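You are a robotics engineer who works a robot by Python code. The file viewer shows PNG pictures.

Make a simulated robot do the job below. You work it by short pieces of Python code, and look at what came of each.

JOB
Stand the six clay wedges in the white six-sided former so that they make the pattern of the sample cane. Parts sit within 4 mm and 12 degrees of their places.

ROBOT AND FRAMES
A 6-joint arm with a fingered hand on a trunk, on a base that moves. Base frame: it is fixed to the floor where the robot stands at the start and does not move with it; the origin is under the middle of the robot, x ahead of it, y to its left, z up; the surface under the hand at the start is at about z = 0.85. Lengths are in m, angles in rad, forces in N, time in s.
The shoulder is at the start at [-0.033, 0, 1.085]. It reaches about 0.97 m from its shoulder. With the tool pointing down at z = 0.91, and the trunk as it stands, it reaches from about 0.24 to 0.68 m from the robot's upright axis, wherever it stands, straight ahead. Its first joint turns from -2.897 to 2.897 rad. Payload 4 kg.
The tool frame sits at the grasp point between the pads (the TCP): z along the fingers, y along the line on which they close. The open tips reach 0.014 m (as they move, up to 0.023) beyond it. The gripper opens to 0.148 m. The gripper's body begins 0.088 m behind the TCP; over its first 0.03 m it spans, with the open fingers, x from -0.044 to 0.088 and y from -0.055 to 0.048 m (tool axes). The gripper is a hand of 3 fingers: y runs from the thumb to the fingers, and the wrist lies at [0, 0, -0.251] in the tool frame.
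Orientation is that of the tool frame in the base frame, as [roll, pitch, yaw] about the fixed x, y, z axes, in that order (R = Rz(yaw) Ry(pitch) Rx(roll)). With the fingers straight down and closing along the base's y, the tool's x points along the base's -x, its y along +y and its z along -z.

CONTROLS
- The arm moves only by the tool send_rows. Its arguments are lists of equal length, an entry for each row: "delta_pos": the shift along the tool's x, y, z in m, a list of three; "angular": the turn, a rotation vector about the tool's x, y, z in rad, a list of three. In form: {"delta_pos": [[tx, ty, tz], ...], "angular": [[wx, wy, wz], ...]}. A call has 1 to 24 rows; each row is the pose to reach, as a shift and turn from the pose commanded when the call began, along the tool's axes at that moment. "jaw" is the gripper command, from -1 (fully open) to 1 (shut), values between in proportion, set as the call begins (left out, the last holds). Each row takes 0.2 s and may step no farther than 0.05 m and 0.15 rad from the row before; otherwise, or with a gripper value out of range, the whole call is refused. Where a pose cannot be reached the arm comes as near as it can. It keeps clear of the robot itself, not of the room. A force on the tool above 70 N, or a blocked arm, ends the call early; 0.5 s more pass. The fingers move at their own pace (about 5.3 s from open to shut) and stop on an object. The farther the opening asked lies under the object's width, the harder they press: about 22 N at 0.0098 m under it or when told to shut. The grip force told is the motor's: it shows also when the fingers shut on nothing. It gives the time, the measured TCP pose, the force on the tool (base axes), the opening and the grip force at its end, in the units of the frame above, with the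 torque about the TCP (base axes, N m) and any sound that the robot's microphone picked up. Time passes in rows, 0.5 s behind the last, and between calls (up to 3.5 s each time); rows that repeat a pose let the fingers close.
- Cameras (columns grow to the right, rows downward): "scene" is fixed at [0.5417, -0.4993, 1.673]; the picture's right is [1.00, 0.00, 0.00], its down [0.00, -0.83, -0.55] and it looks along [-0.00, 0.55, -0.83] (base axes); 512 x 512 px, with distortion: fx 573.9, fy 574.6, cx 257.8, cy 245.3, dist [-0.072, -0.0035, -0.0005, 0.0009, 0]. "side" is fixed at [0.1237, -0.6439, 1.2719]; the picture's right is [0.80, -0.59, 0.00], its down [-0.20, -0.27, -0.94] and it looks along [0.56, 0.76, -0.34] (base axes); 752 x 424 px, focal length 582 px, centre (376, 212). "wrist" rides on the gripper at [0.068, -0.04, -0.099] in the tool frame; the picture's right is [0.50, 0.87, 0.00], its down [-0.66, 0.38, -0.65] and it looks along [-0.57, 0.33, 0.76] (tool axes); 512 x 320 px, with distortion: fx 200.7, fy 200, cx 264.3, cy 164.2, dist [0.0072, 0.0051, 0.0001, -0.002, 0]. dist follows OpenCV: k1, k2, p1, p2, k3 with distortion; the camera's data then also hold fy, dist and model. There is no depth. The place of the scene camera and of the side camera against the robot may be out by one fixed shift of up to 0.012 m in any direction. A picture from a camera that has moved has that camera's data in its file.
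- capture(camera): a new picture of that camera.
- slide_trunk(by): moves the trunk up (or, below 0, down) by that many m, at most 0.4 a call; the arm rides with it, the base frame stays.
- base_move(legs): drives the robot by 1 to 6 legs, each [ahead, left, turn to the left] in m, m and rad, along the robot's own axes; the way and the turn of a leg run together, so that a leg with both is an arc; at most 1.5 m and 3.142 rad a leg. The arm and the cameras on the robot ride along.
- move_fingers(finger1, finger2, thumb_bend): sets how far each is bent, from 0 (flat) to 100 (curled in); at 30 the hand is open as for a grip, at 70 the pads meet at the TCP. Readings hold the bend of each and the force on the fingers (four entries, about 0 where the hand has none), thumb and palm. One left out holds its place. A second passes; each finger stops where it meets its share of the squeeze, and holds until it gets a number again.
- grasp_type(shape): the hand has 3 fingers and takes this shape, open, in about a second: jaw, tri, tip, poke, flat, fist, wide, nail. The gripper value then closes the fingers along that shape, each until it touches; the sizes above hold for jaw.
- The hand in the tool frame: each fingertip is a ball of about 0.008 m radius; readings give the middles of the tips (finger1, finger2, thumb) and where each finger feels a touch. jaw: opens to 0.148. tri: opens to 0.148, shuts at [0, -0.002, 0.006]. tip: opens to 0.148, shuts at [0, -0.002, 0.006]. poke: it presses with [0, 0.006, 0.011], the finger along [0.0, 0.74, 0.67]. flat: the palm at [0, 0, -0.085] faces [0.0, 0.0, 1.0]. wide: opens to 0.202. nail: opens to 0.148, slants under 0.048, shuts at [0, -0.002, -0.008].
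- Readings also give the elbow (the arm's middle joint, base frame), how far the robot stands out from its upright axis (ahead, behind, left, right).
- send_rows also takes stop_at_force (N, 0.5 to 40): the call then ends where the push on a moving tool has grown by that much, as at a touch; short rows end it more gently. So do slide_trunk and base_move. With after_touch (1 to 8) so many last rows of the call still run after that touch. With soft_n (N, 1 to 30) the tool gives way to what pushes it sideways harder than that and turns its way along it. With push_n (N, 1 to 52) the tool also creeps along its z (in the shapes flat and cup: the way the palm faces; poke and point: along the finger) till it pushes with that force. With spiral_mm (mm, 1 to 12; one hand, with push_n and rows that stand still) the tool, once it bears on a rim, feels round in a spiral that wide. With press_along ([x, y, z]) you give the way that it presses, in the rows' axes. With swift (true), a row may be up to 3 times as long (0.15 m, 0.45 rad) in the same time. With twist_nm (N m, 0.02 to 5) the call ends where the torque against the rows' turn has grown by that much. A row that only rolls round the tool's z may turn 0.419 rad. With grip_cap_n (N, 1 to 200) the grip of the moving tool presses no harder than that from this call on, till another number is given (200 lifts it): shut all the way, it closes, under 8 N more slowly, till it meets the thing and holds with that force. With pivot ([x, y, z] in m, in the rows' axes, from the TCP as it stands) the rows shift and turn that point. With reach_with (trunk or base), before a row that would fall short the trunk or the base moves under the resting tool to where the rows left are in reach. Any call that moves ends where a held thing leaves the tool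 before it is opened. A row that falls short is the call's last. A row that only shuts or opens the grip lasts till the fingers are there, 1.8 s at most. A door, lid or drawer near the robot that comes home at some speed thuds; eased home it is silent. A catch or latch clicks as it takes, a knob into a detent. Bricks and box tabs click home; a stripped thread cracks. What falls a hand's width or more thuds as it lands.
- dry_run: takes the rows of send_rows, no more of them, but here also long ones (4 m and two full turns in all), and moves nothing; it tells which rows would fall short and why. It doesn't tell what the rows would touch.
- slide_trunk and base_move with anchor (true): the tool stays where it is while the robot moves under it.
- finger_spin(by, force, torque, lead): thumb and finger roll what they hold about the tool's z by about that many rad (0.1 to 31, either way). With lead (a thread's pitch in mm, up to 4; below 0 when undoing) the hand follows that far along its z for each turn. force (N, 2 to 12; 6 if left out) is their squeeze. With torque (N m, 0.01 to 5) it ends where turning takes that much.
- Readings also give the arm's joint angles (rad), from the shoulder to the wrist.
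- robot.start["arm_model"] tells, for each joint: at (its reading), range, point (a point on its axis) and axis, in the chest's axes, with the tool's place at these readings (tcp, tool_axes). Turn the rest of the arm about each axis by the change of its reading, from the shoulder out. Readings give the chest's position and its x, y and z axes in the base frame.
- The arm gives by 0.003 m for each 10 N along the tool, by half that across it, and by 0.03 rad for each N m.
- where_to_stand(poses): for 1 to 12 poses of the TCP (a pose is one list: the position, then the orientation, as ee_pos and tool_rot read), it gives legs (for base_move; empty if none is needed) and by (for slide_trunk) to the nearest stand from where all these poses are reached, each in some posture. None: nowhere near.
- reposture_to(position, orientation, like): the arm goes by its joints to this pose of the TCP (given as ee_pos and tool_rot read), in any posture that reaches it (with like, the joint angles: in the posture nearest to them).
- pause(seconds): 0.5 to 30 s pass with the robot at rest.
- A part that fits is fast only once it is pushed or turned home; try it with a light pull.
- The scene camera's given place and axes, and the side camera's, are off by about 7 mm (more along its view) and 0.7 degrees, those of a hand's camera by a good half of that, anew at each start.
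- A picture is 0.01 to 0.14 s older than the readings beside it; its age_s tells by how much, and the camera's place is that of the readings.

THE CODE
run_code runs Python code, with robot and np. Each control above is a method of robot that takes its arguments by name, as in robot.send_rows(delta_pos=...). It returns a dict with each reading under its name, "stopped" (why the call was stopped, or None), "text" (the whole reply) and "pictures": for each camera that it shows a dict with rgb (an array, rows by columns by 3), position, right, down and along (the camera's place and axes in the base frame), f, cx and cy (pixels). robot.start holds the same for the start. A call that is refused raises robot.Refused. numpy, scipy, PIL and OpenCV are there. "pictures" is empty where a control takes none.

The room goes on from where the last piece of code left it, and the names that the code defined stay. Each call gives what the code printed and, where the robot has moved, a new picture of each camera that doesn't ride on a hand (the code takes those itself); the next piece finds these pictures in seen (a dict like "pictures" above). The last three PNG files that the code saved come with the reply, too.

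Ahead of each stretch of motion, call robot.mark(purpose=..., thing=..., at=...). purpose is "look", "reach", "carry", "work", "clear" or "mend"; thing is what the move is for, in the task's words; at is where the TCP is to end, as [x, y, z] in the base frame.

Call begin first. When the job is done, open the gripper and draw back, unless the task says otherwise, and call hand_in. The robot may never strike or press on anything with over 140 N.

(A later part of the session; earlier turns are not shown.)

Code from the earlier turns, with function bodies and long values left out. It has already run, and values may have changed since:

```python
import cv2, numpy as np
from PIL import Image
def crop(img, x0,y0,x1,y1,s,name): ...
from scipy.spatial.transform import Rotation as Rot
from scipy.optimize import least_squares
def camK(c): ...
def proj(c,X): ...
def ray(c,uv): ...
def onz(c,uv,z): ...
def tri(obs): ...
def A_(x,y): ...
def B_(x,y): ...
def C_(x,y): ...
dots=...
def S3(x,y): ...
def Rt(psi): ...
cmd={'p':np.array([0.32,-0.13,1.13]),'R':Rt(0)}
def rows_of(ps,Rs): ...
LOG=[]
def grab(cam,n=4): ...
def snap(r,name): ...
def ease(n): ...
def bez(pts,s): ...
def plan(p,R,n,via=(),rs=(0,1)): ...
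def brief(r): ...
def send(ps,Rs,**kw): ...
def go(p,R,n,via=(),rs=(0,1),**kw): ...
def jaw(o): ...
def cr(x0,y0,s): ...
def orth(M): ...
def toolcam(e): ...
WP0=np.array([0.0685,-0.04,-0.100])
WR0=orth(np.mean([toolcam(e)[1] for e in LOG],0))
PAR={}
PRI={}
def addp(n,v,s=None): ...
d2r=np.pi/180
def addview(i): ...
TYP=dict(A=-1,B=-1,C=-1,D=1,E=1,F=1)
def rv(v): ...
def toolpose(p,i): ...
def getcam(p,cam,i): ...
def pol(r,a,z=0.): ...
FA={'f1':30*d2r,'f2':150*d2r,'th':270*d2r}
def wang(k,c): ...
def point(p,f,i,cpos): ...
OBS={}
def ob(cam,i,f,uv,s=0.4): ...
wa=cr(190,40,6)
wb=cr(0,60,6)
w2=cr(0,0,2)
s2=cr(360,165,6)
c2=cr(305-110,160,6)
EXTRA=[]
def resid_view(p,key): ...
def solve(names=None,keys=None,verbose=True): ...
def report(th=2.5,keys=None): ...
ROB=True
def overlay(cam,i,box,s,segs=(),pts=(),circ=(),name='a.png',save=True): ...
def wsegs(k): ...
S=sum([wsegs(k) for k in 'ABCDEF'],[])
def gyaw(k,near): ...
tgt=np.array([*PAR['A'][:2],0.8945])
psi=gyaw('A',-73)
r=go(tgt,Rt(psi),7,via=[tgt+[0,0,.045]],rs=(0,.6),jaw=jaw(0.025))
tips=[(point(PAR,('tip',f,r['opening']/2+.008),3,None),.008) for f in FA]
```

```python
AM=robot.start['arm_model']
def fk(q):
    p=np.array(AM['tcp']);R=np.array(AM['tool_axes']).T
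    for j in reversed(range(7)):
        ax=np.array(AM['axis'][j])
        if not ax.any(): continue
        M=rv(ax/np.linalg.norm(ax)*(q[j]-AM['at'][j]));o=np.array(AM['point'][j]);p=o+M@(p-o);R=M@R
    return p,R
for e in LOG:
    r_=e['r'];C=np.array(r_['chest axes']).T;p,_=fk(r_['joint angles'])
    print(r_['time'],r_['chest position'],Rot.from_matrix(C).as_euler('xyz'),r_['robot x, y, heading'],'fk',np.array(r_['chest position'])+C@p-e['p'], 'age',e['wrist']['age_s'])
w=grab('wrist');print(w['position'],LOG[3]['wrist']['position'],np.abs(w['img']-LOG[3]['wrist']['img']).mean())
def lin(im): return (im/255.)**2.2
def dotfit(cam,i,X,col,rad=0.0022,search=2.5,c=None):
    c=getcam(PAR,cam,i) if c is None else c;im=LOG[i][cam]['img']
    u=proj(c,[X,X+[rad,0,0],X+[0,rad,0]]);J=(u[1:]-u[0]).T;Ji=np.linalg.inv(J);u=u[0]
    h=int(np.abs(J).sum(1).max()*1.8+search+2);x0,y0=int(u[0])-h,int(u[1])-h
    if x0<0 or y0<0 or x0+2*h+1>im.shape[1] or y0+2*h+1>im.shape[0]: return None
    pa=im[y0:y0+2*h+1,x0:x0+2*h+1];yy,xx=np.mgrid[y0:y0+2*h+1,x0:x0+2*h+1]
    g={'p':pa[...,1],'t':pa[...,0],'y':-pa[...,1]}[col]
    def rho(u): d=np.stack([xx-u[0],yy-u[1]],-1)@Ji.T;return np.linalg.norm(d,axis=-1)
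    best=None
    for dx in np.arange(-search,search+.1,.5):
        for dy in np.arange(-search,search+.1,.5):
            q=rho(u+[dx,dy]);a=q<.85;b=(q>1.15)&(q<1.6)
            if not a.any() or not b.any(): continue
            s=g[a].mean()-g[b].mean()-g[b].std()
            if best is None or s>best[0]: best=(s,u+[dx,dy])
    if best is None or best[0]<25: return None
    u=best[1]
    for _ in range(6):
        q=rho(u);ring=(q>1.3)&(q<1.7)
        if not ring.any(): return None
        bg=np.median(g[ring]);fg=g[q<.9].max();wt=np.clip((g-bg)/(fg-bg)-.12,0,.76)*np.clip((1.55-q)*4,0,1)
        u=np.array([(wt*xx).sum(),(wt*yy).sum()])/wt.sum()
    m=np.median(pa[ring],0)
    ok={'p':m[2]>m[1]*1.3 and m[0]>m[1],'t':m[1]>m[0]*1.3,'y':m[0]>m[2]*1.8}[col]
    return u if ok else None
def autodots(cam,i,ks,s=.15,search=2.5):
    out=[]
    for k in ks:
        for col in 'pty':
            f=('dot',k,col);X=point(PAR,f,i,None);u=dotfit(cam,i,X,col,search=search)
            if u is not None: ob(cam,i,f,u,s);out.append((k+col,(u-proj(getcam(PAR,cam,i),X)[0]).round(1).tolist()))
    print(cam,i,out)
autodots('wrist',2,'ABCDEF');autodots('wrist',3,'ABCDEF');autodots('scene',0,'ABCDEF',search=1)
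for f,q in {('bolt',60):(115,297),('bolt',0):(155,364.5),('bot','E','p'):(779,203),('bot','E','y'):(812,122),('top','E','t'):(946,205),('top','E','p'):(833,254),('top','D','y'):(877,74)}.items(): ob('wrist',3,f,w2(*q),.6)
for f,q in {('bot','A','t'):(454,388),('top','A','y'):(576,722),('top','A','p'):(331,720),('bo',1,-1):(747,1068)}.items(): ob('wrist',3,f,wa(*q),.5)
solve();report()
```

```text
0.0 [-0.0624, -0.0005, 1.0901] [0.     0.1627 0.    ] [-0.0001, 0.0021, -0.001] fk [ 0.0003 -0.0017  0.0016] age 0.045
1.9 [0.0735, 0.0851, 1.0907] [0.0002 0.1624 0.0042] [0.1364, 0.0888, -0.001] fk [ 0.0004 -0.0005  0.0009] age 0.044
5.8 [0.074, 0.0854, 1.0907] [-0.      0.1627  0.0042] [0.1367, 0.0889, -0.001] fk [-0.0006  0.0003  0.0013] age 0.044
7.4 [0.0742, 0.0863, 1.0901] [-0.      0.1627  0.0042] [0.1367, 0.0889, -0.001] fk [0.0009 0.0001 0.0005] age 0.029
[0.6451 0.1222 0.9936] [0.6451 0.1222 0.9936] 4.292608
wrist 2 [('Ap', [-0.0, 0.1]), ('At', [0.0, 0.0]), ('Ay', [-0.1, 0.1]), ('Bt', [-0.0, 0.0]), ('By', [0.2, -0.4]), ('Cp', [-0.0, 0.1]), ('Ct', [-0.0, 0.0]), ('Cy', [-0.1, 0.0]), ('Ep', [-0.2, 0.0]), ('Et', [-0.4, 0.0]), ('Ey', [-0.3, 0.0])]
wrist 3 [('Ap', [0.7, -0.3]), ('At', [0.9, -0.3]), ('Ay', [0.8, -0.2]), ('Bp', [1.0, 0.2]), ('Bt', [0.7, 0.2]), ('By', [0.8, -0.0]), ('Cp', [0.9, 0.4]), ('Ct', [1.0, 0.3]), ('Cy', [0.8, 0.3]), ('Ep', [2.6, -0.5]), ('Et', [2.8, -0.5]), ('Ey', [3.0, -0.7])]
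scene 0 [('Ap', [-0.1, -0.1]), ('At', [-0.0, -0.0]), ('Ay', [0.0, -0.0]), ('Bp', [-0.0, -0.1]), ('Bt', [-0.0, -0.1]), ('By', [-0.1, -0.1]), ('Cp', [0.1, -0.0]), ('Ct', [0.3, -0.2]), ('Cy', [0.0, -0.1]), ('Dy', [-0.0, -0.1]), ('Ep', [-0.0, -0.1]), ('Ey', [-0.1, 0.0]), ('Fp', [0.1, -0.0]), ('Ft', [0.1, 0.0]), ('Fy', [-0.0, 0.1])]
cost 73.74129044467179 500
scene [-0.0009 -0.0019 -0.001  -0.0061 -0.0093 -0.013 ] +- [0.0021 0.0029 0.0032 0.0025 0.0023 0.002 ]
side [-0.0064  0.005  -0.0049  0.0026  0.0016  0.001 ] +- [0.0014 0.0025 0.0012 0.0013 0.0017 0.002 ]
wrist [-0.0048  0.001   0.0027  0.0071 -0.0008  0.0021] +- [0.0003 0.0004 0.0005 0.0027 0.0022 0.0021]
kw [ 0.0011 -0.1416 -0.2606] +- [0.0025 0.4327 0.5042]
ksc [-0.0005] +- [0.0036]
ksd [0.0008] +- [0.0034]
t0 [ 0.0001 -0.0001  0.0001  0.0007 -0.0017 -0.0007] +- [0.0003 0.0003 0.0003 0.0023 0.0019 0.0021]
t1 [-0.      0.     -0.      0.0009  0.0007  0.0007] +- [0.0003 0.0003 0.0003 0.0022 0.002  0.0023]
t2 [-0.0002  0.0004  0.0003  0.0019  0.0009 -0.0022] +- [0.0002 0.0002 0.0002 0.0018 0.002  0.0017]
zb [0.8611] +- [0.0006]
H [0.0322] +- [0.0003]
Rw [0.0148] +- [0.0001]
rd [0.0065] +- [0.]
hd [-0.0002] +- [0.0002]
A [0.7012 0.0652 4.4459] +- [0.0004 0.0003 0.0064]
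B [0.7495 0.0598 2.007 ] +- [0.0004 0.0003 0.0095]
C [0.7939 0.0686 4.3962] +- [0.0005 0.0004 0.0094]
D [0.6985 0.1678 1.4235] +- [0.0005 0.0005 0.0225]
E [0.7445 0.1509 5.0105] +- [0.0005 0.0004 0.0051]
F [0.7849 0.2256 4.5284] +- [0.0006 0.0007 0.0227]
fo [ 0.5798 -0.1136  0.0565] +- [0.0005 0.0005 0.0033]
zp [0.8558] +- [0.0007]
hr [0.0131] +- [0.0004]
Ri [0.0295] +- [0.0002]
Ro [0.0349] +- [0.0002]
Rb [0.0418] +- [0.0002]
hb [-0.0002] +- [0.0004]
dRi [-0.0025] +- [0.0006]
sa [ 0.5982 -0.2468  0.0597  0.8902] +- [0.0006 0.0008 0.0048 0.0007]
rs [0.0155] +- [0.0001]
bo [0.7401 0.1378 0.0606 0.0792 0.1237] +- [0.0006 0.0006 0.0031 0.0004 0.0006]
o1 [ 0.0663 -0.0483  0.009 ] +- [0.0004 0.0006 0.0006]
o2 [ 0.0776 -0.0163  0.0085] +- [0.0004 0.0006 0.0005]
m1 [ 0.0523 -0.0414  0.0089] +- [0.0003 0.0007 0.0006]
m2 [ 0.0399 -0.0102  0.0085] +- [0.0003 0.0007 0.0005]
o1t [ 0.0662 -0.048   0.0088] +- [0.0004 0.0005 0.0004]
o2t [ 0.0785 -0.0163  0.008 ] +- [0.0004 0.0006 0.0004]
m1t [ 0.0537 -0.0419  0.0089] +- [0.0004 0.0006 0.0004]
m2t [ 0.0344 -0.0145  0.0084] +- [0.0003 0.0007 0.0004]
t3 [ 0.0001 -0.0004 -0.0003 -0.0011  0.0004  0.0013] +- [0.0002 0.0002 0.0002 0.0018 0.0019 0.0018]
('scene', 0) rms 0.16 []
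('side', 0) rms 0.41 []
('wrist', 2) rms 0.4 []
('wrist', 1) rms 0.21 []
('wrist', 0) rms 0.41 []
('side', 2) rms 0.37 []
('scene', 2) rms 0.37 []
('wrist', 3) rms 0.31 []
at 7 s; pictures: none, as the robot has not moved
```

```python
a=LOG[3]['wrist']['img'].mean(2);b=w['img'].mean(2)
print(a.mean(),b.mean(),cv2.phaseCorrelate(a[10:130,340:500].astype(np.float64),b[10:130,340:500].astype(np.float64)))
off=np.array([0,0.0012,0.0]);cmd['p']=cmd['p']+off
for i in (2,3):
    e=LOG[i];e['pm'],e['Rm']=e['p'],e['R'];e['p']=e['cmd']['p']+off;e['R']=e['cmd']['R']
def addview(i): addp('t%d'%i,np.zeros(6),[.0005]*3+[.003]*3)
for i in range(4): addview(i)
for i in (0,1): addp('t%d'%i,np.zeros(6),[.001]*3+[.003]*3)
def readres(p):
    out=[]
    for i,e in enumerate(LOG):
        if 'pm' in e and 't%d'%i in p:
            t=p['t%d'%i]
            if 'dr' not in e: e['dr']=Rot.from_matrix(e['Rm']@e['R'].T).as_rotvec()
            out+=list((e['p']+t[:3]-e['pm'])/.0006)+list((t[3:]-e['dr'])/.002)
    return np.array(out)
EXTRA[:]=[readres]
solve(verbose=False);report()
for n in ['wrist','t2','t3','zb','H','Rw',*'ABCDEF','fo']: print(n,PAR[n])
def intool(i,k):
    tp,tR=toolpose(PAR,i);X=np.array([*PAR[k][:2],PAR['zb'][0]+PAR['H'][0]])
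    print('top centre in tool mm',1000*tR.T@(X-tp),'world',1000*(X-tp));return X-tp
intool(3,'A')
```

```text
123.85809 119.565994 ((0.00378231157925768, -0.013591623498690808), 0.9922618735958916)
('scene', 0) rms 0.16 []
('side', 0) rms 0.4 []
('wrist', 2) rms 0.4 []
('wrist', 1) rms 0.21 []
('wrist', 0) rms 0.4 []
('side', 2) rms 0.34 []
('scene', 2) rms 0.37 []
('wrist', 3) rms 0.31 []
wrist [-0.0046  0.0011  0.0026  0.0078 -0.0008  0.0033]
t2 [-0.0006 -0.0006  0.0001 -0.0001  0.0033  0.0038]
t3 [ 0.0004  0.0005  0.0001 -0.0005 -0.0016  0.0003]
zb [0.8611]
H [0.0322]
Rw [0.0148]
A [0.7012 0.0652 4.4465]
B [0.7495 0.0599 2.0075]
C [0.7938 0.0686 4.3968]
D [0.6984 0.1676 1.4243]
E [0.7444 0.1508 5.0113]
F [0.7847 0.2253 4.53  ]
fo [ 0.5801 -0.1135  0.0567]
top centre in tool mm [-1.0091 -0.8173  1.2541] world [-0.5269 -1.1866 -1.2543]
at 7 s; pictures: none, as the robot has not moved
```

```python
def snap(r,name):
    e=dict(name=name,r={k:v for k,v in r.items() if k!='pictures'},wrist=grab('wrist'),scene=grab('scene',2),side=grab('side',2),cmd=dict(p=cmd['p'].copy(),R=cmd['R'].copy()))
    e['pm']=np.array(r['ee_pos']); e['Rm']=Rot.from_euler('xyz',r['tool_rot']).as_matrix();e['p']=cmd['p'].copy();e['R']=cmd['R'].copy()
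    LOG.append(e);i=len(LOG)-1;addview(i);w=e['wrist']
    print(i,name,'cam-derived minus cmd mm',1000*(w['position']-e['p']-e['R']@WP0))
    return i
def look(i,S=(),pts=()):
    overlay('wrist',i,(175,30,355,210),6,S,pts)
    ims=[]
    for cam in('side','scene'):
        u=proj(getcam(PAR,cam,i),LOG[i]['p']-[0,0,.015])[0].astype(int)
        ims.append(overlay(cam,i,(u[0]-45,u[1]-45,u[0]+45,u[1]+45),7,S,pts,save=False))
    Image.fromarray(np.hstack(ims)).save('b.png')
tgt=cmd['p']+[-0.0005,-0.0012,0.0003];R=Rt(gyaw('A',-73))
robot.mark(purpose='reach',thing='clay wedge',at=tgt.tolist())
r=send([tgt]*5,[R]*5,jaw=1,grip_cap_n=4)
i=snap(r,'gripA');look(i,wsegs('A'))
```

```text
{'stopped': None, 'time': 8.7, 'ee_pos': [0.7014, 0.0652, 0.8966], 'tool_rot': [3.14, 0.0, 1.831], 'contact_force': [0.1, 0.2, 0.0], 'moment': [-0.02, -0.06, 0.01], 'opening': 0.0122, 'gripper_force': 3.8, 'bend': [67.0, 67.0, 67.0], 'finger forces': [3.7, 3.6, 0.0, 0.0, 3.7, 0.0], 'fingertips': [[0.0124, 0.0073, 0.0063], [-0.0121, 0.0068, 0.0053], [0.0003, -0.0132, 0.0063]], 'joint angles': [0.04, 0.637, 0.0, 1.398, 0.007, 0.942, -0.302], 'chest position': [0.0741, 0.0863, 1.0901]}
['mean force: [-0.13, -0.18, 0.76]', 'touch: [[0.0066, 0.0038, 0.006], [-0.0073, 0.0037, 0.006], [-0.0006, -0.008, 0.006]]', "joints allow a turn about the tool's z of: [3.316, -2.618]"]
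meas-cmd mm [0.5969 0.5098 1.8   ] deg [ 0.0234 -0.0882  0.1425]
4 gripA cam-derived minus cmd mm [-0.1653 -0.1331  1.6   ]
at 9 s; pictures: scene, side, a.png, b.png
```

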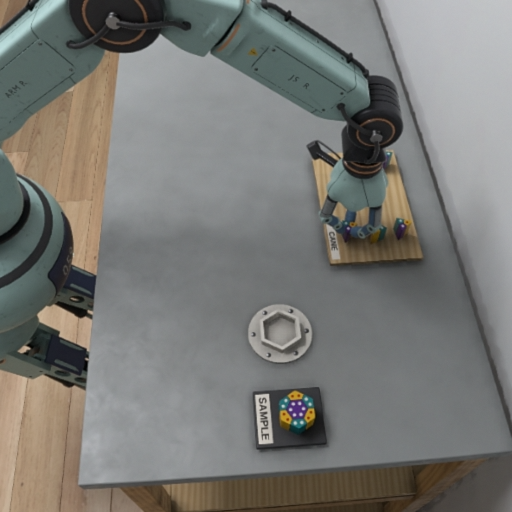

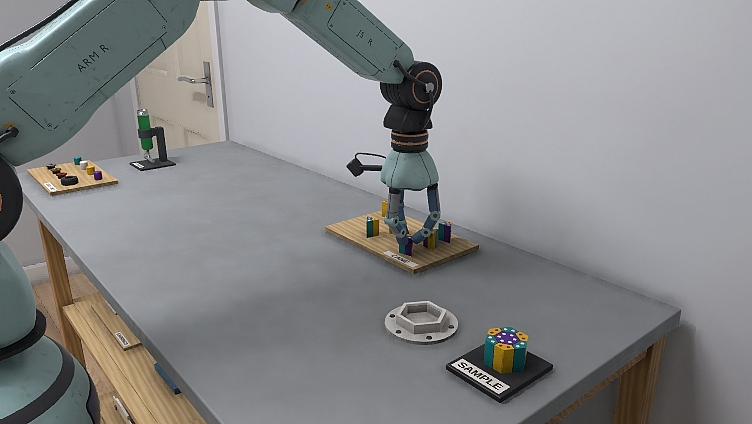

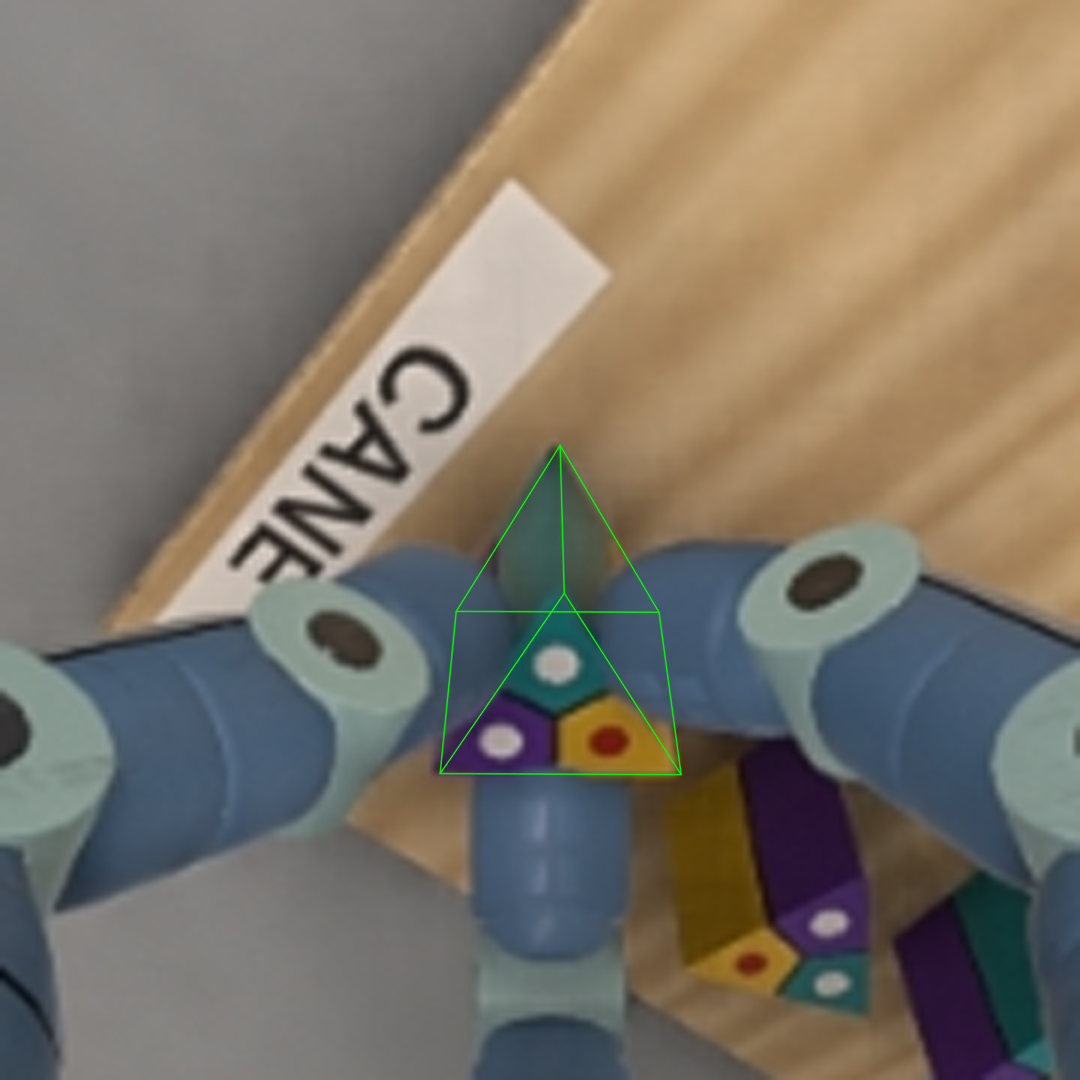

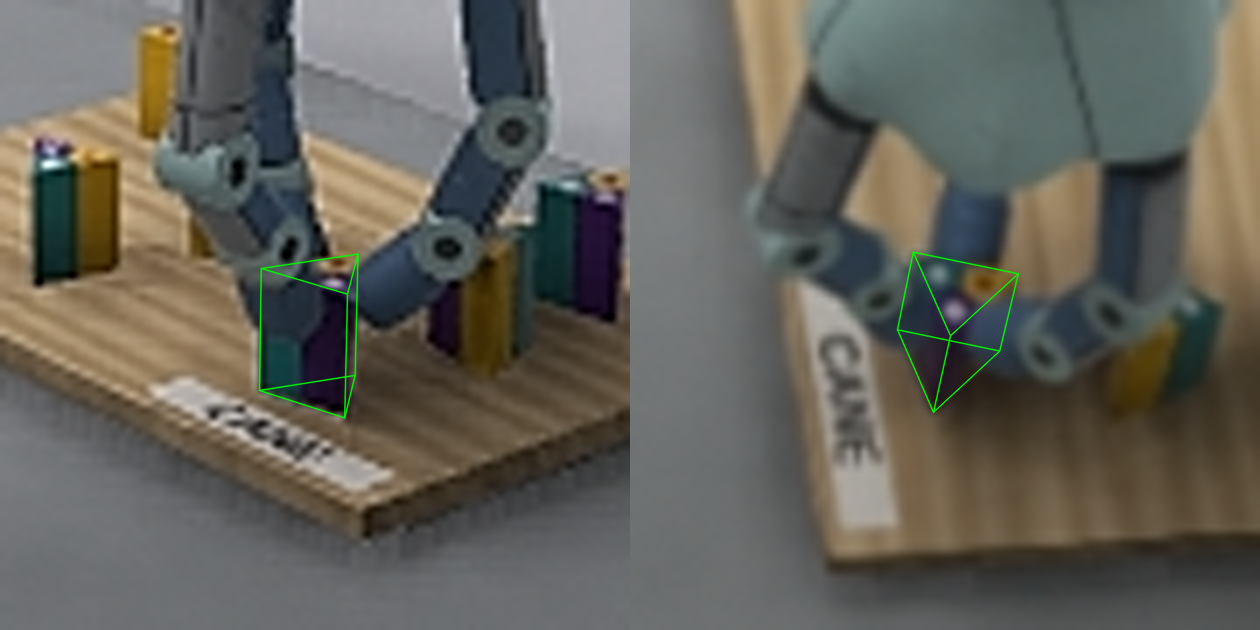

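```python
def slot(ph,rad=0.0158):
    a=PAR['fo'][2]+ph*d2r;return np.array([*PAR['fo'][:2],0])+pol(rad,a),np.degrees(a)+180
def pyaw(th,near): return (th+30-near+60)%120-60+near
def fsegs():
    g=lambda t,a:point(PAR,(t,a),0,None)
    return [(g(t,a),g(t,a+60)) for t in('ri','ro','fi') for a in range(30,390,60)]
c,th=slot(120);tgt=c+[0,0,0.910];psi=pyaw(th,-26);print(tgt,psi)
robot.mark(purpose='carry',thing='clay wedge',at=(c+[0,0,.8895]).tolist())
r=go(tgt,Rt(psi),15,via=[cmd['p']+[0,0,.05],cmd['p']+[0,0,.075],tgt+[0,0,.06],tgt+[0,0,.035]],rs=(.12,.9))
i=snap(r,'overslotA');look(i,fsegs())
overlay('wrist',i,(175,30,355,210),6,name='c.png')
```

```text
[ 0.5714 -0.1002  0.91  ] -26.75140734374611
{'stopped': None, 'time': 12.1, 'ee_pos': [0.5721, -0.1016, 0.9106], 'tool_rot': [3.141, -0.002, 2.672], 'contact_force': [-0.7, 0.3, -0.3], 'moment': [0.0, -0.03, -0.01], 'opening': 0.0124, 'gripper_force': 4.2, 'bend': [67.0, 67.0, 67.0], 'finger forces': [3.6, 3.5, 0.0, 0.0, 3.6, 0.0], 'fingertips': [[0.0124, 0.0073, 0.0063], [-0.0121, 0.0068, 0.0053], [0.0003, -0.0132, 0.0063]], 'joint angles': [0.398, 0.421, 0.0, 1.787, 0.087, 0.787, -1.553], 'chest position': [0.0742, 0.0863, 1.0901]}
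['touch: [[0.0071, 0.004, 0.0066], [-0.0069, 0.0042, 0.0058], [-0.0006, -0.0074, 0.0062]]', "joints allow a turn about the tool's z of: [4.538, -1.396]"]
meas-cmd mm [ 0.6575 -1.3508  0.6   ] deg [ 0.082   0.0869 -0.1543]
5 overslotA cam-derived minus cmd mm [ 0.3306 -1.2653  1.2   ]
at 12 s; pictures: scene, side, a.png, b.png, c.png
```

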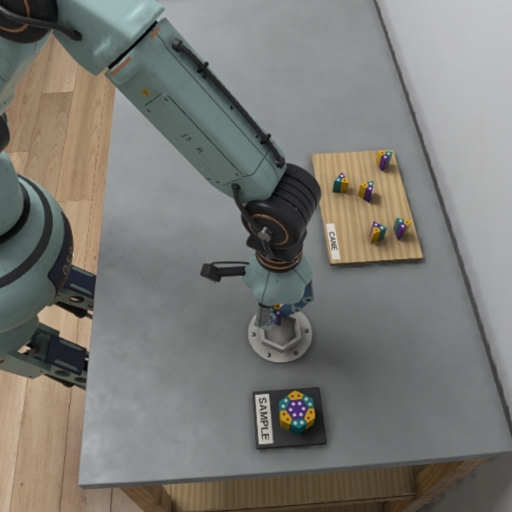

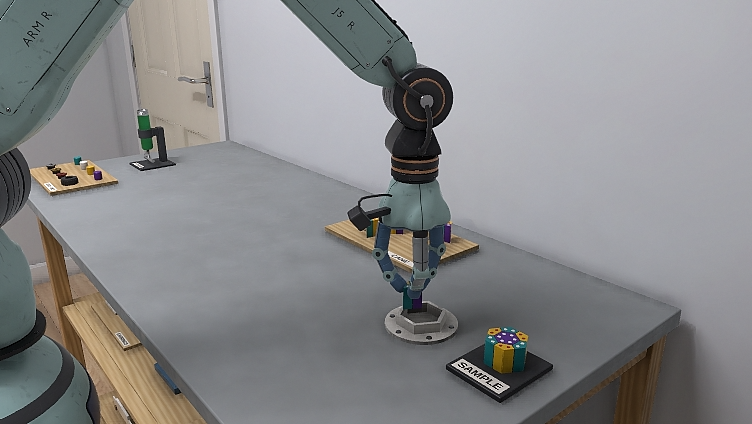

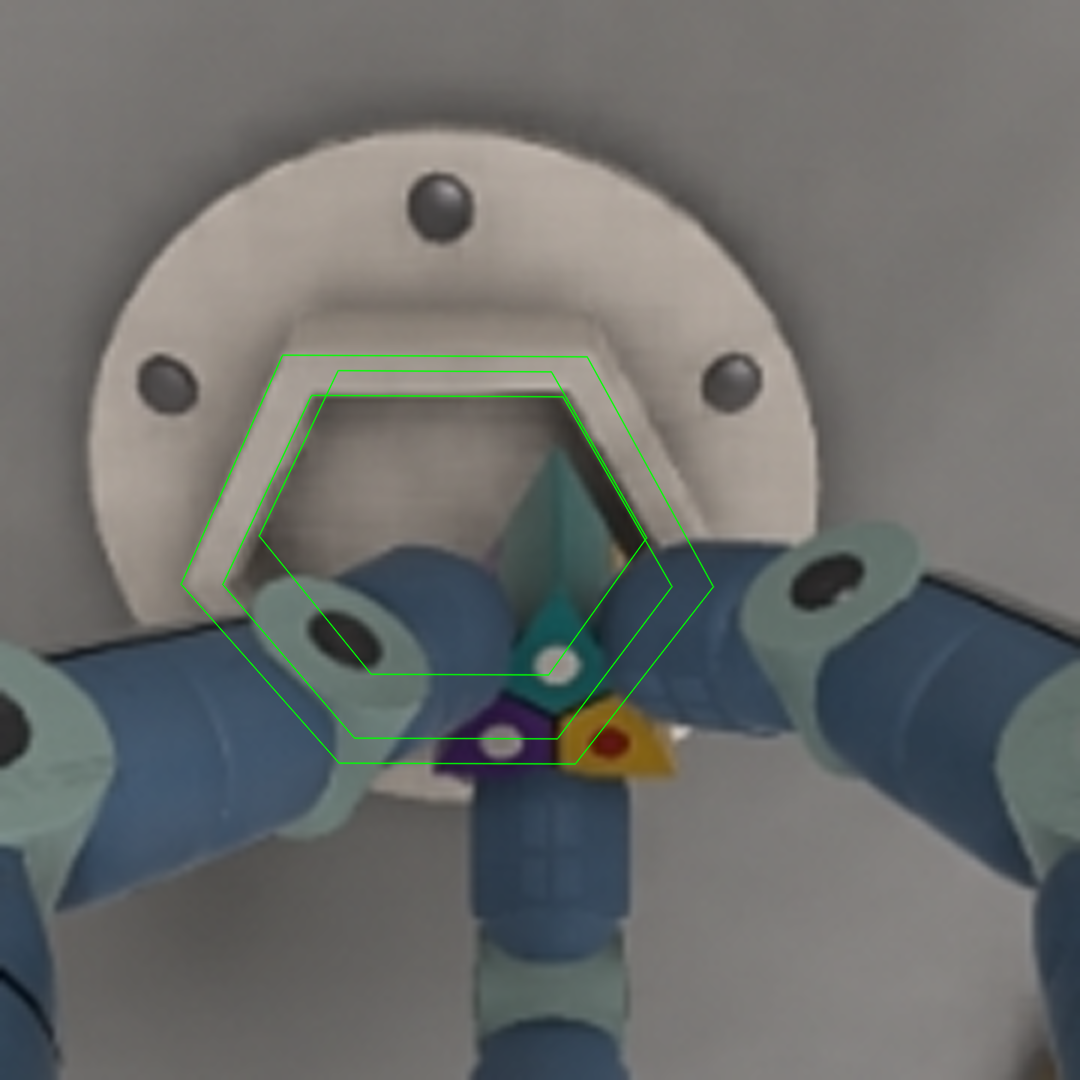

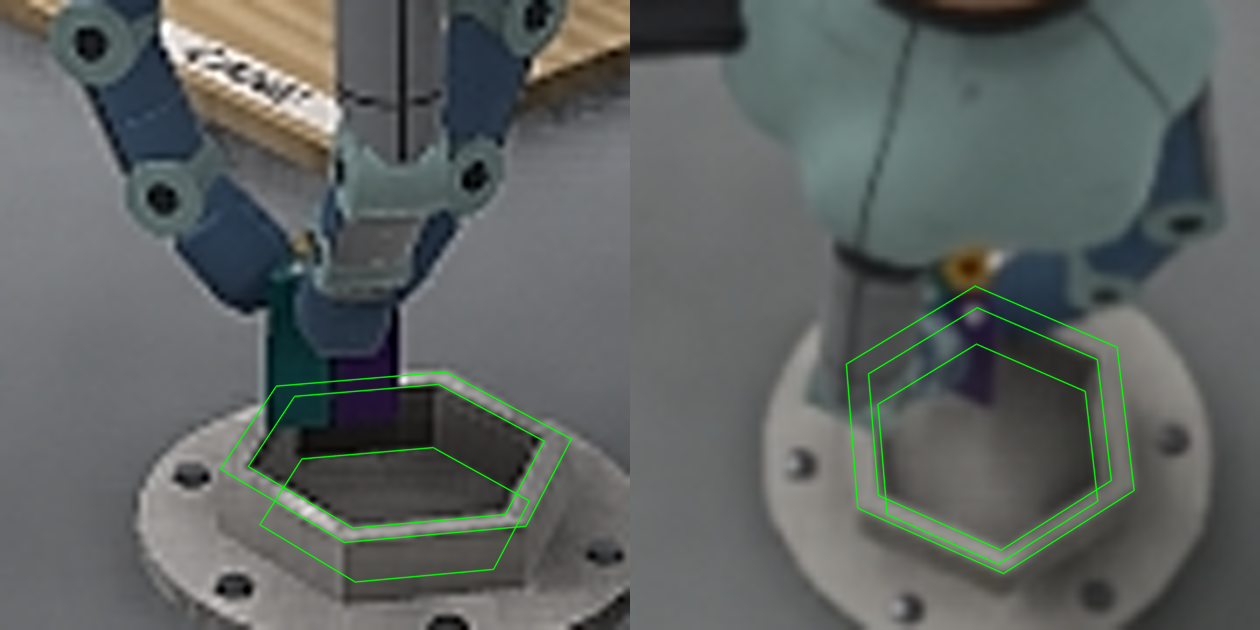

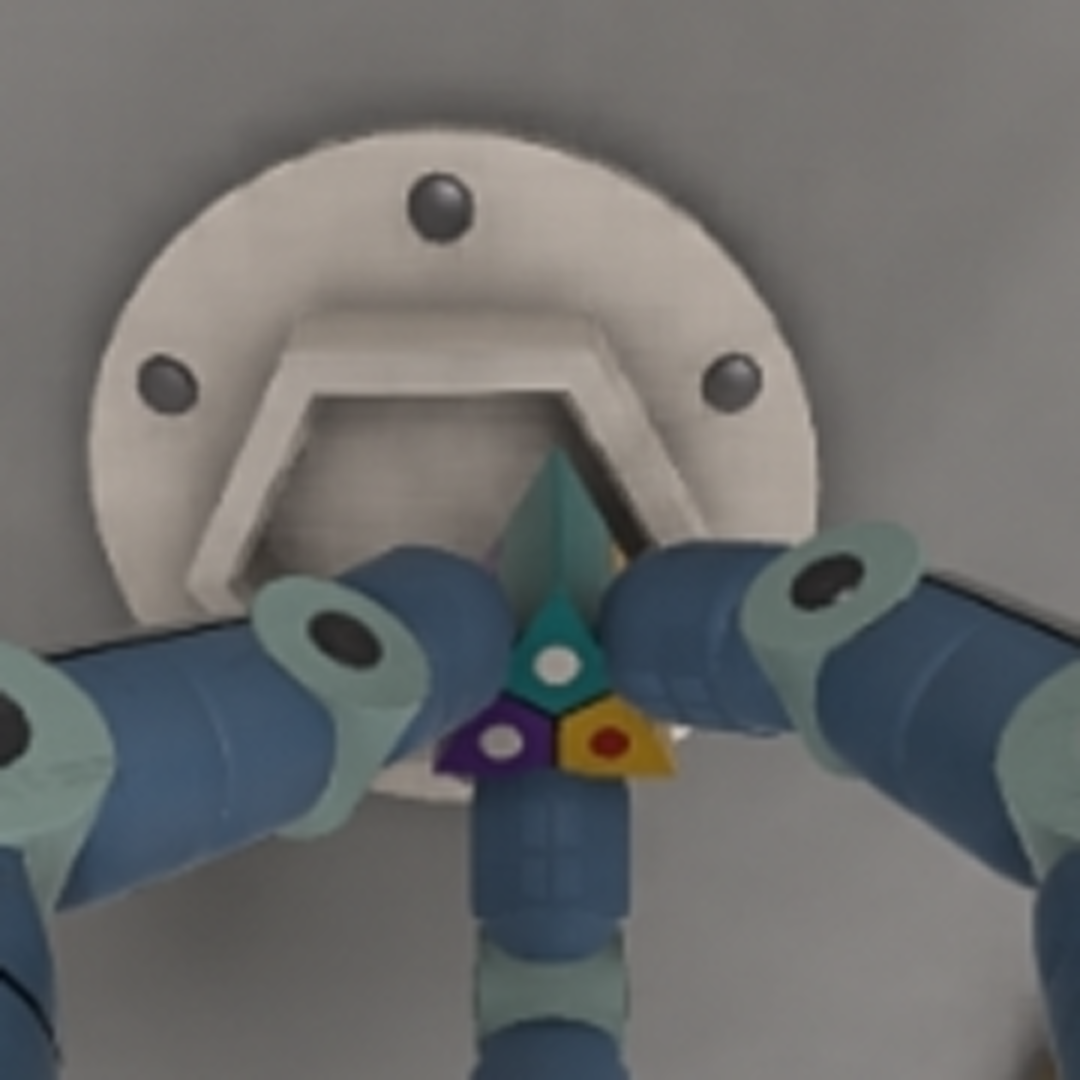

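```python
wc=cr(175,30,6)
_point=point
def heldpose(p,n,i):
    tp,tR=toolpose(p,i);q=p[n]
    return tp+tR@q[:3], tR@np.diag([-1.,1,-1])@rv([q[4],q[5],0])@rv([0,0,q[3]])
def point(p,f,i,cpos):
    if f[0] in('hdot','htop','hbot'):
        c,R=heldpose(p,f[1],i);a=wang(f[1][1],f[2])
        return c+R@{'hdot':pol(p['rd'][0],a,p['hd'][0]),'htop':pol(p['Rw'][0],a),'hbot':pol(p['Rw'][0],a,-p['H'][0])}[f[0]]
    if f[0] in('pdot','ptop','pbot'):
        w=p[f[1]];a=w[2]+wang(f[1][1],f[2]);z=p['zp'][0]+(0 if f[0]=='pbot' else p['H'][0])+(p['hd'][0] if f[0]=='pdot' else 0)
        return np.array([w[0],w[1],z])+pol(p['rd'][0] if f[0]=='pdot' else p['Rw'][0],a)
    return _point(p,f,i,cpos)
def autodots(cam,i,ks,s=.15,search=2.5):
    out=[]
    for k in ks:
        for col in 'pty':
            f=(('' if len(k)==1 else k[0])+'dot',k,col);X=point(PAR,f,i,None);u=dotfit(cam,i,X,col,search=search)
            if u is not None: ob(cam,i,f,u,s);out.append((k+col,(u-proj(getcam(PAR,cam,i),X)[0]).round(1).tolist()))
    print(cam,i,out)
def psi_of(R): return np.arctan2(-R[1,0],-R[0,0])
GR={}
def addheld(k,i):
    addp('h'+k,[0,0,LOG[i]['p'][2]-PAR['zb'][0]-PAR['H'][0],PAR[k][2]-psi_of(LOG[i]['R']),0,0],[.0005,.0005,.002,.05,.012,.012]);GR[k]=i
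def gripres(p): return np.array([(heldpose(p,'h'+k,i)[0][2]-p['zb'][0]-p['H'][0])/.0002 for k,i in GR.items()])
EXTRA[:]=[readres,gripres]
addheld('A',4)
autodots('wrist',4,['hA','B','C','E']);autodots('wrist',5,['hA'])
for j in(4,5):
    for f,q in {('hbot','hA','t'):(558,443),('htop','hA','p'):(431,774),('htop','hA','y'):(679,777)}.items(): ob('wrist',j,f,wc(*q),.4)
for f,q in {('bolt',180):(440.5,207.5),('bolt',240):(167,384),('bolt',120):(732,382),('ri',210):(313,395),('ri',150):(569,391),('ri',270):(229,584),('ro',270):(184,585)}.items(): ob('wrist',5,f,wc(*q),.25 if f[0]=='bolt' else .4)
solve(verbose=False);report()
def show(ns):
    for n in ns: print(n,PAR[n])
show(['wrist','t2','t3','t4','t5','zb','H','Rw','fo','zp','hr','Ri','dRi','Ro','Rb','hb','hA'])
def enh(im):
    im=im.astype(np.float32);lo,hi=np.percentile(im,[2,99.5]);return np.clip((im-lo)/(hi-lo)*255,0,255).astype(np.uint8)
Image.fromarray(enh(overlay('wrist',2,(25,85,125,160),11,pts=[point(PAR,(t,a),0,None) for t in('ri','fi') for a in range(30,390,60)],save=False))).save('a.png')
Image.fromarray(enh(overlay('wrist',3,(0,120,90,205),11,pts=[point(PAR,(t,a),0,None) for t in('ri','fi') for a in range(30,390,60)],save=False))).save('b.png')
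Image.fromarray(enh(overlay('side',0,(385,292,460,345),14,pts=[point(PAR,(t,a),0,None) for t in('ri','fi') for a in range(30,390,60)],save=False))).save('c.png')
```

```text
wrist 4 [('hAp', [0.1, -0.2]), ('hAt', [0.2, -0.1]), ('hAy', [-0.0, -0.2]), ('Bp', [-0.1, -0.9]), ('Bt', [0.0, -0.9]), ('By', [0.0, -0.8]), ('Cp', [-0.3, -0.8]), ('Ep', [-0.5, -0.4]), ('Et', [-0.8, -0.2]), ('Ey', [-0.5, -0.2])]
wrist 5 [('hAp', [0.2, -0.1]), ('hAt', [0.2, 0.0]), ('hAy', [0.1, 0.0])]
('scene', 0) rms 0.17 []
('side', 0) rms 0.41 []
('wrist', 2) rms 0.41 []
('wrist', 1) rms 0.19 []
('wrist', 0) rms 0.42 []
('side', 2) rms 0.35 []
('scene', 2) rms 0.37 []
('wrist', 3) rms 0.33 []
('wrist', 4) rms 0.16 []
('wrist', 5) rms 0.26 []
wrist [-0.0046  0.001   0.0025  0.008  -0.001   0.0023]
t2 [-0.0006 -0.0005  0.0002 -0.0001  0.0039  0.0037]
t3 [ 0.0005  0.0006  0.0001 -0.0001 -0.0013  0.0003]
t4 [-0.     -0.0001  0.0007 -0.0003 -0.0017  0.0024]
t5 [ 0.0004 -0.0005  0.0002  0.0014  0.0008 -0.0027]
zb [0.8612]
H [0.0323]
Rw [0.015]
fo [ 0.58   -0.1133  0.059 ]
zp [0.856]
hr [0.0132]
Ri [0.0294]
dRi [-0.0024]
Ro [0.0349]
Rb [0.0418]
hb [-0.0004]
hA [-0.0002  0.0001  0.0018  5.7545  0.0052  0.006 ]
at 12 s; pictures: a.png, b.png, c.png
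```

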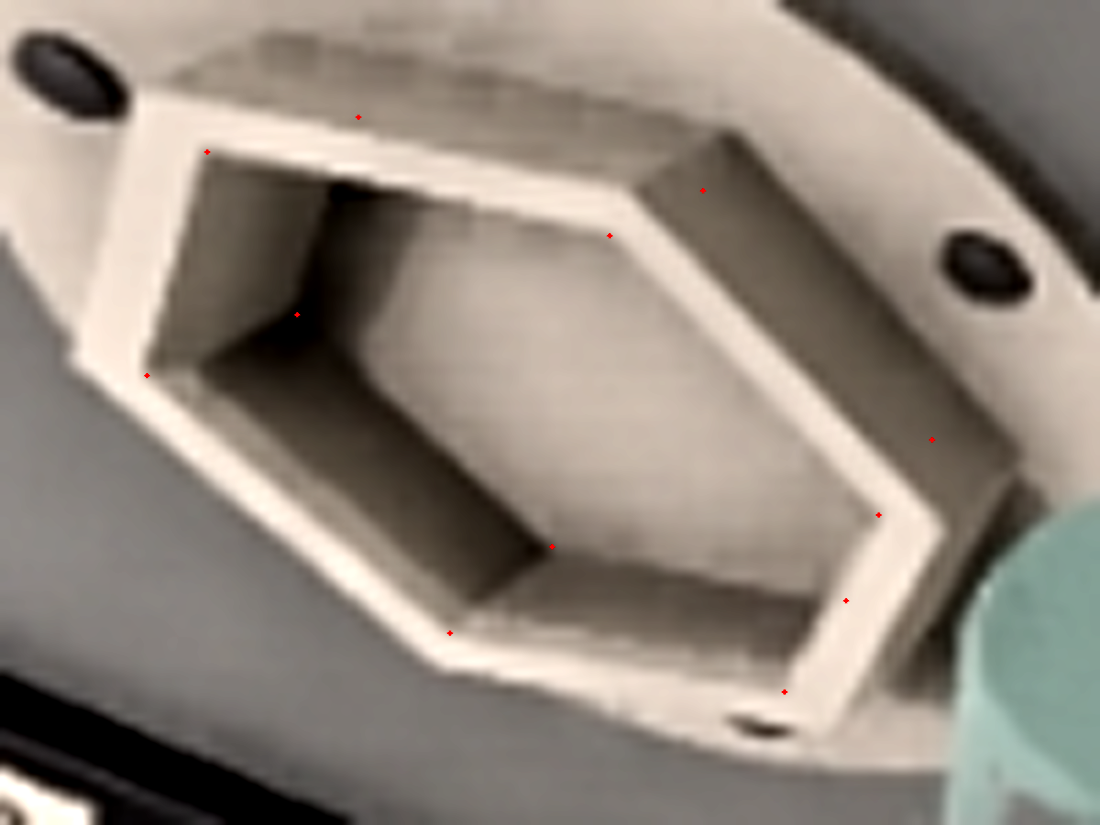

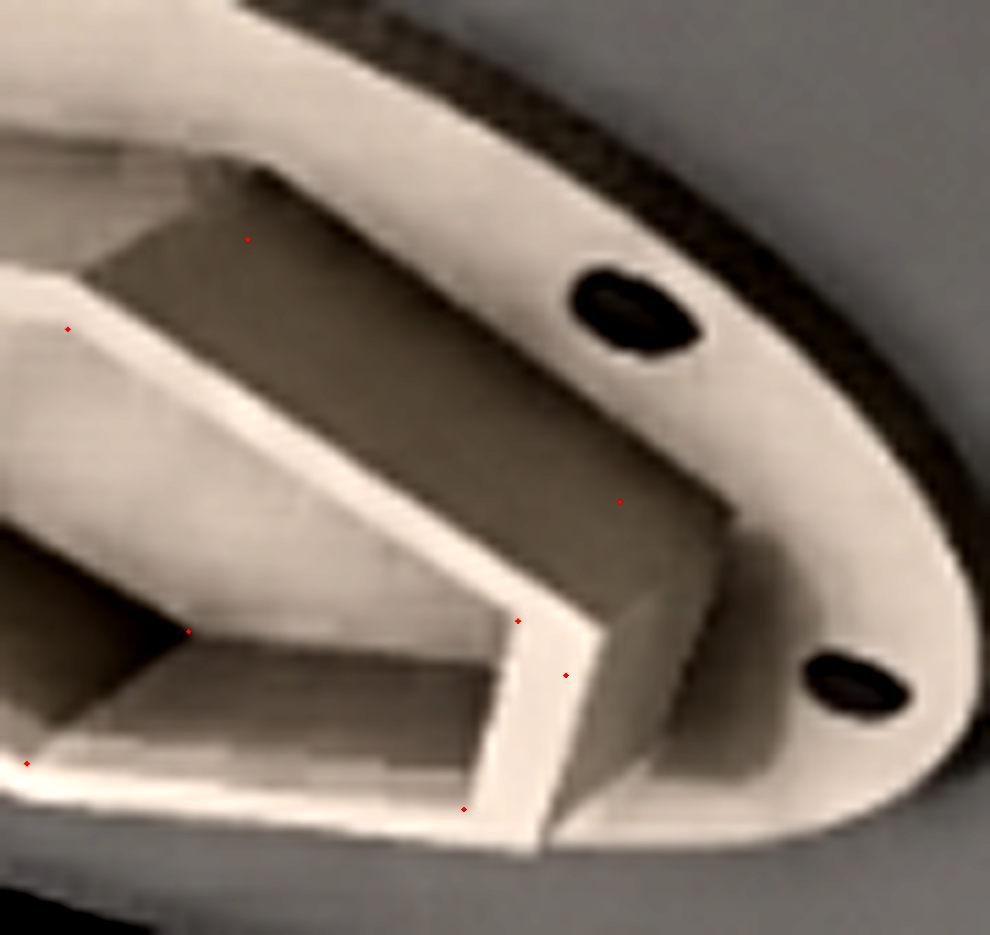

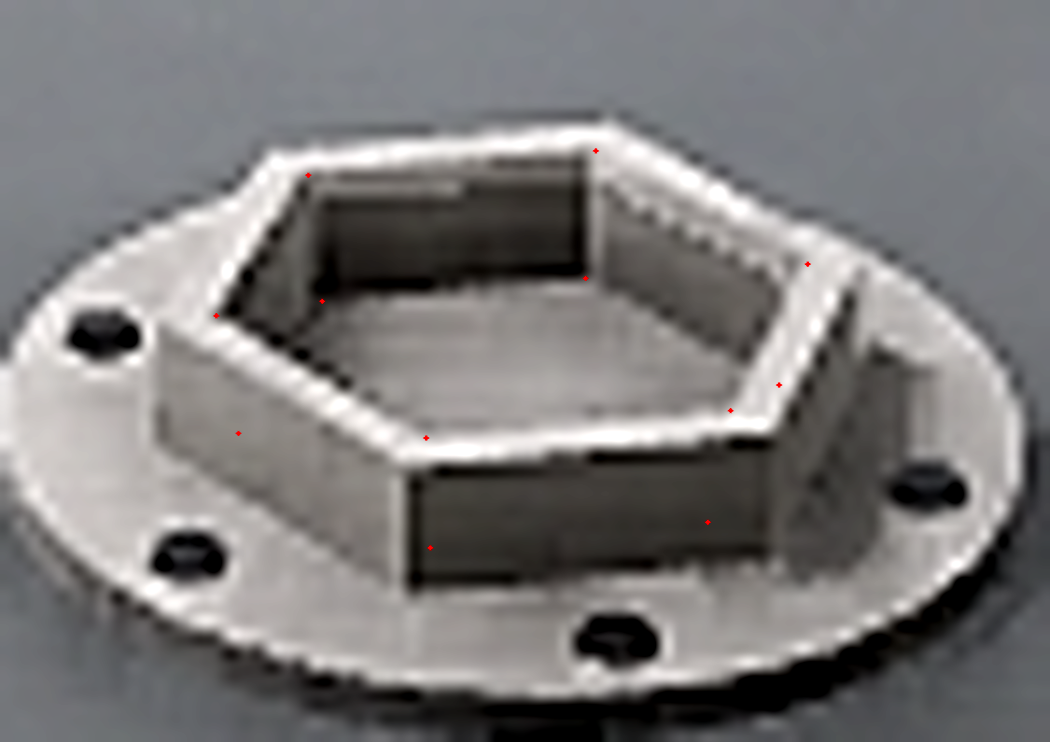

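```python
_point2=point
addp('hc',.003,.003)
def point(p,f,i,cpos):
    if f[0]=='ci': return _point2(p,('fi',f[1]),i,cpos)+[0,0,p['hr'][0]-p['hc'][0]]
    return _point2(p,f,i,cpos)
u2=cr(25,85,11);u3=cr(0,120,11);u0=cr(385,292,14)
for f,q in {('ci',210):(198,362),('ci',270):(474,602),('fi',270):(550,549)}.items(): ob('wrist',2,f,u2(*q),.4)
OBS[('wrist',2)].pop(('fi',210))
for f,q in {('ci',270):(52,730),('fi',270):(188,634),('fo',90):(250,155),('fo',30):(738,515),('ro',90):(72,275),('ro',30):(606,630),('ro',330):(540,854),('ri',330):(468,808),('ri',30):(514,615)}.items(): ob('wrist',3,f,u3(*q),.4)
for f,q in {('ci',30):(590,178),('fi',30):(586,276),('ci',90):(320,203),('fi',90):(316,298),('fo',150):(156,438),('fo',210):(408,592),('fo',270):(770,560)}.items(): ob('side',0,f,u0(*q),.4)
solve(verbose=False);report()
show(['wrist','t5','zb','H','Rw','fo','zp','hr','hc','Ri','dRi','Ro','Rb','hb','hA','sa','rs'])
def heldinfo(k,i,ph):
    c,R=heldpose(PAR,'h'+k,i);b=c-R[:,2]*PAR['H'][0];a=PAR['fo'][2]+ph*d2r;o=np.array([*PAR['fo'][:2],PAR['zp'][0]]);M=rv([0,0,-a])
    yaw=(np.degrees(np.arctan2(R[1,0],R[0,0])-a))%360-180
    print('held top (rad,tan,z) mm',(1000*M@(c-o)).round(2),'bottom',(1000*M@(b-o)).round(2),'yaw err',round(yaw,2))
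    return M@(c-o),M@(b-o),yaw
heldinfo('A',5,120)
print('max centre radius',(PAR['Ri']+PAR['dRi'])*.866-PAR['Rw']/2)
```

```text
('scene', 0) rms 0.19 []
('side', 0) rms 0.37 []
('wrist', 2) rms 0.4 []
('wrist', 1) rms 0.18 []
('wrist', 0) rms 0.42 []
('side', 2) rms 0.35 []
('scene', 2) rms 0.37 []
('wrist', 3) rms 0.35 [(('fo', 90), array([0.5, 1.2]))]
('wrist', 4) rms 0.16 []
('wrist', 5) rms 0.25 []
wrist [-0.0046  0.001   0.0025  0.0085 -0.0014  0.0024]
t5 [ 0.0004 -0.0005  0.0002  0.0014  0.0008 -0.0027]
zb [0.8612]
H [0.0323]
Rw [0.015]
fo [ 0.58   -0.1133  0.0601]
zp [0.856]
hr [0.0132]
hc [0.0023]
Ri [0.0294]
dRi [-0.0019]
Ro [0.0352]
Rb [0.0418]
hb [-0.0004]
hA [-0.0002  0.0002  0.0018  5.7545  0.0052  0.0057]
sa [ 0.5982 -0.2467  0.0598  0.8905]
rs [0.0155]
held top (rad,tan,z) mm [14.82 -0.32 52.46] bottom [15.12 -0.38 20.16] yaw err -0.64
max centre radius [0.0163]
at 12 s; pictures: none, as the robot has not moved
```

```python
def aim(k,i,ph,rad,tan,zbot,yaw=0,wtop=0.):
    t,b,y=heldinfo(k,i,ph);a=PAR['fo'][2]+ph*d2r;m=b*(1-wtop)+t*wtop
    return LOG[i]['cmd']['p']+rv([0,0,a])@np.array([rad-m[0],tan-m[1],zbot-b[2]]), rv([0,0,(yaw-y)*d2r])@LOG[i]['cmd']['R']
tgt,R=aim('A',5,120,.016,0,0.0)
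robot.mark(purpose='carry',thing='clay wedge',at=tgt.tolist())
ps,Rs=plan(tgt,R,6,via=[tgt+[0,0,.017]],rs=(0,.4))
r=send(ps,Rs)
i=snap(r,'downA');look(i,fsegs())
def boltfit(cam,i,angs,s=.25):
    c=getcam(PAR,cam,i);im=LOG[i][cam]['img'];out=[]
    for a in angs:
        X=point(PAR,('bolt',a),i,None);u=proj(c,[X,X+[.0036,0,0],X+[0,.0036,0]]);J=(u[1:]-u[0]).T;Ji=np.linalg.inv(J);u=u[0];u00=u.copy()
        h=int(np.abs(J).sum(1).max()*1.8+4);x0,y0=int(u[0])-h,int(u[1])-h
        if x0<0 or y0<0 or x0+2*h+1>im.shape[1] or y0+2*h+1>im.shape[0]: continue
        pa=im[y0:y0+2*h+1,x0:x0+2*h+1];g=pa[...,0];yy,xx=np.mgrid[y0:y0+2*h+1,x0:x0+2*h+1];ok=True
        for _ in range(6):
            q=np.linalg.norm(np.stack([xx-u[0],yy-u[1]],-1)@Ji.T,axis=-1);ring=(q>1.3)&(q<1.6)
            bg=np.median(g[ring]);fg=np.median(g[(q<.9)&(q>.5)])
            if bg-fg<30: ok=False;break
            wt=np.clip((bg-g)/(bg-fg)-.2,0,.5)*(q<1.45);wt[q<.7]=.5
            u=np.array([(wt*xx).sum(),(wt*yy).sum()])/wt.sum()
        if ok and g[ring].min()>.75*bg and (pa[ring][:,0]>pa[ring][:,1]).all(): ob(cam,i,('bolt',a),u,s);out.append((a,(u-u00).round(1).tolist()))
    print('bolts',i,out)
boltfit('wrist',5,range(0,360,60));boltfit('wrist',i,range(0,360,60));autodots('wrist',i,['hA'])
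solve(['t%d'%i],[('wrist',i)]);heldinfo('A',i,120)
```

```text
held top (rad,tan,z) mm [14.82 -0.32 52.46] bottom [15.12 -0.38 20.16] yaw err -0.64
{'stopped': None, 'time': 13.5, 'ee_pos': [0.5718, -0.1008, 0.8906], 'tool_rot': [-3.139, -0.004, 2.691], 'contact_force': [0.4, 0.6, 0.5], 'moment': [-0.01, 0.02, -0.03], 'opening': 0.0124, 'gripper_force': 4.0, 'bend': [67.0, 67.0, 67.0], 'finger forces': [3.6, 3.6, 0.0, 0.0, 3.7, 0.0], 'fingertips': [[0.0124, 0.0073, 0.0063], [-0.0121, 0.0068, 0.0053], [0.0003, -0.0132, 0.0063]], 'joint angles': [0.394, 0.454, 0.0, 1.799, 0.091, 0.742, -1.571], 'chest position': [0.0743, 0.0862, 1.0901]}
['touch: [[0.0071, 0.0045, 0.0064], [-0.0067, 0.0039, 0.0063], [-0.0004, -0.0089, 0.0062]]', "joints allow a turn about the tool's z of: [4.538, -1.396]"]
meas-cmd mm [ 1.1617 -1.0789  0.7637] deg [-0.0332  0.2711  0.2988]
6 downA cam-derived minus cmd mm [ 1.1757 -0.2151  0.7637]
bolts 5 [(120, [-0.4, -0.1]), (180, [-0.1, 0.1]), (240, [0.1, 0.1])]
bolts 6 [(120, [-0.8, -1.7]), (180, [-0.5, -2.1]), (240, [-0.4, -1.8])]
wrist 6 [('hAp', [0.0, 0.1]), ('hAt', [0.0, 0.1]), ('hAy', [0.0, 0.1])]
cost 16.828726526524964 49
t6 [0.001  0.0004 0.0007 0.0002 0.0031 0.0032] +- [0.0002 0.0001 0.0003 0.0016 0.0017 0.0015]
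held top (rad,tan,z) mm [16.18 -0.88 32.77] bottom [16.49 -0.85  0.48] yaw err 0.33
at 14 s; pictures: scene, side, a.png, b.png
```

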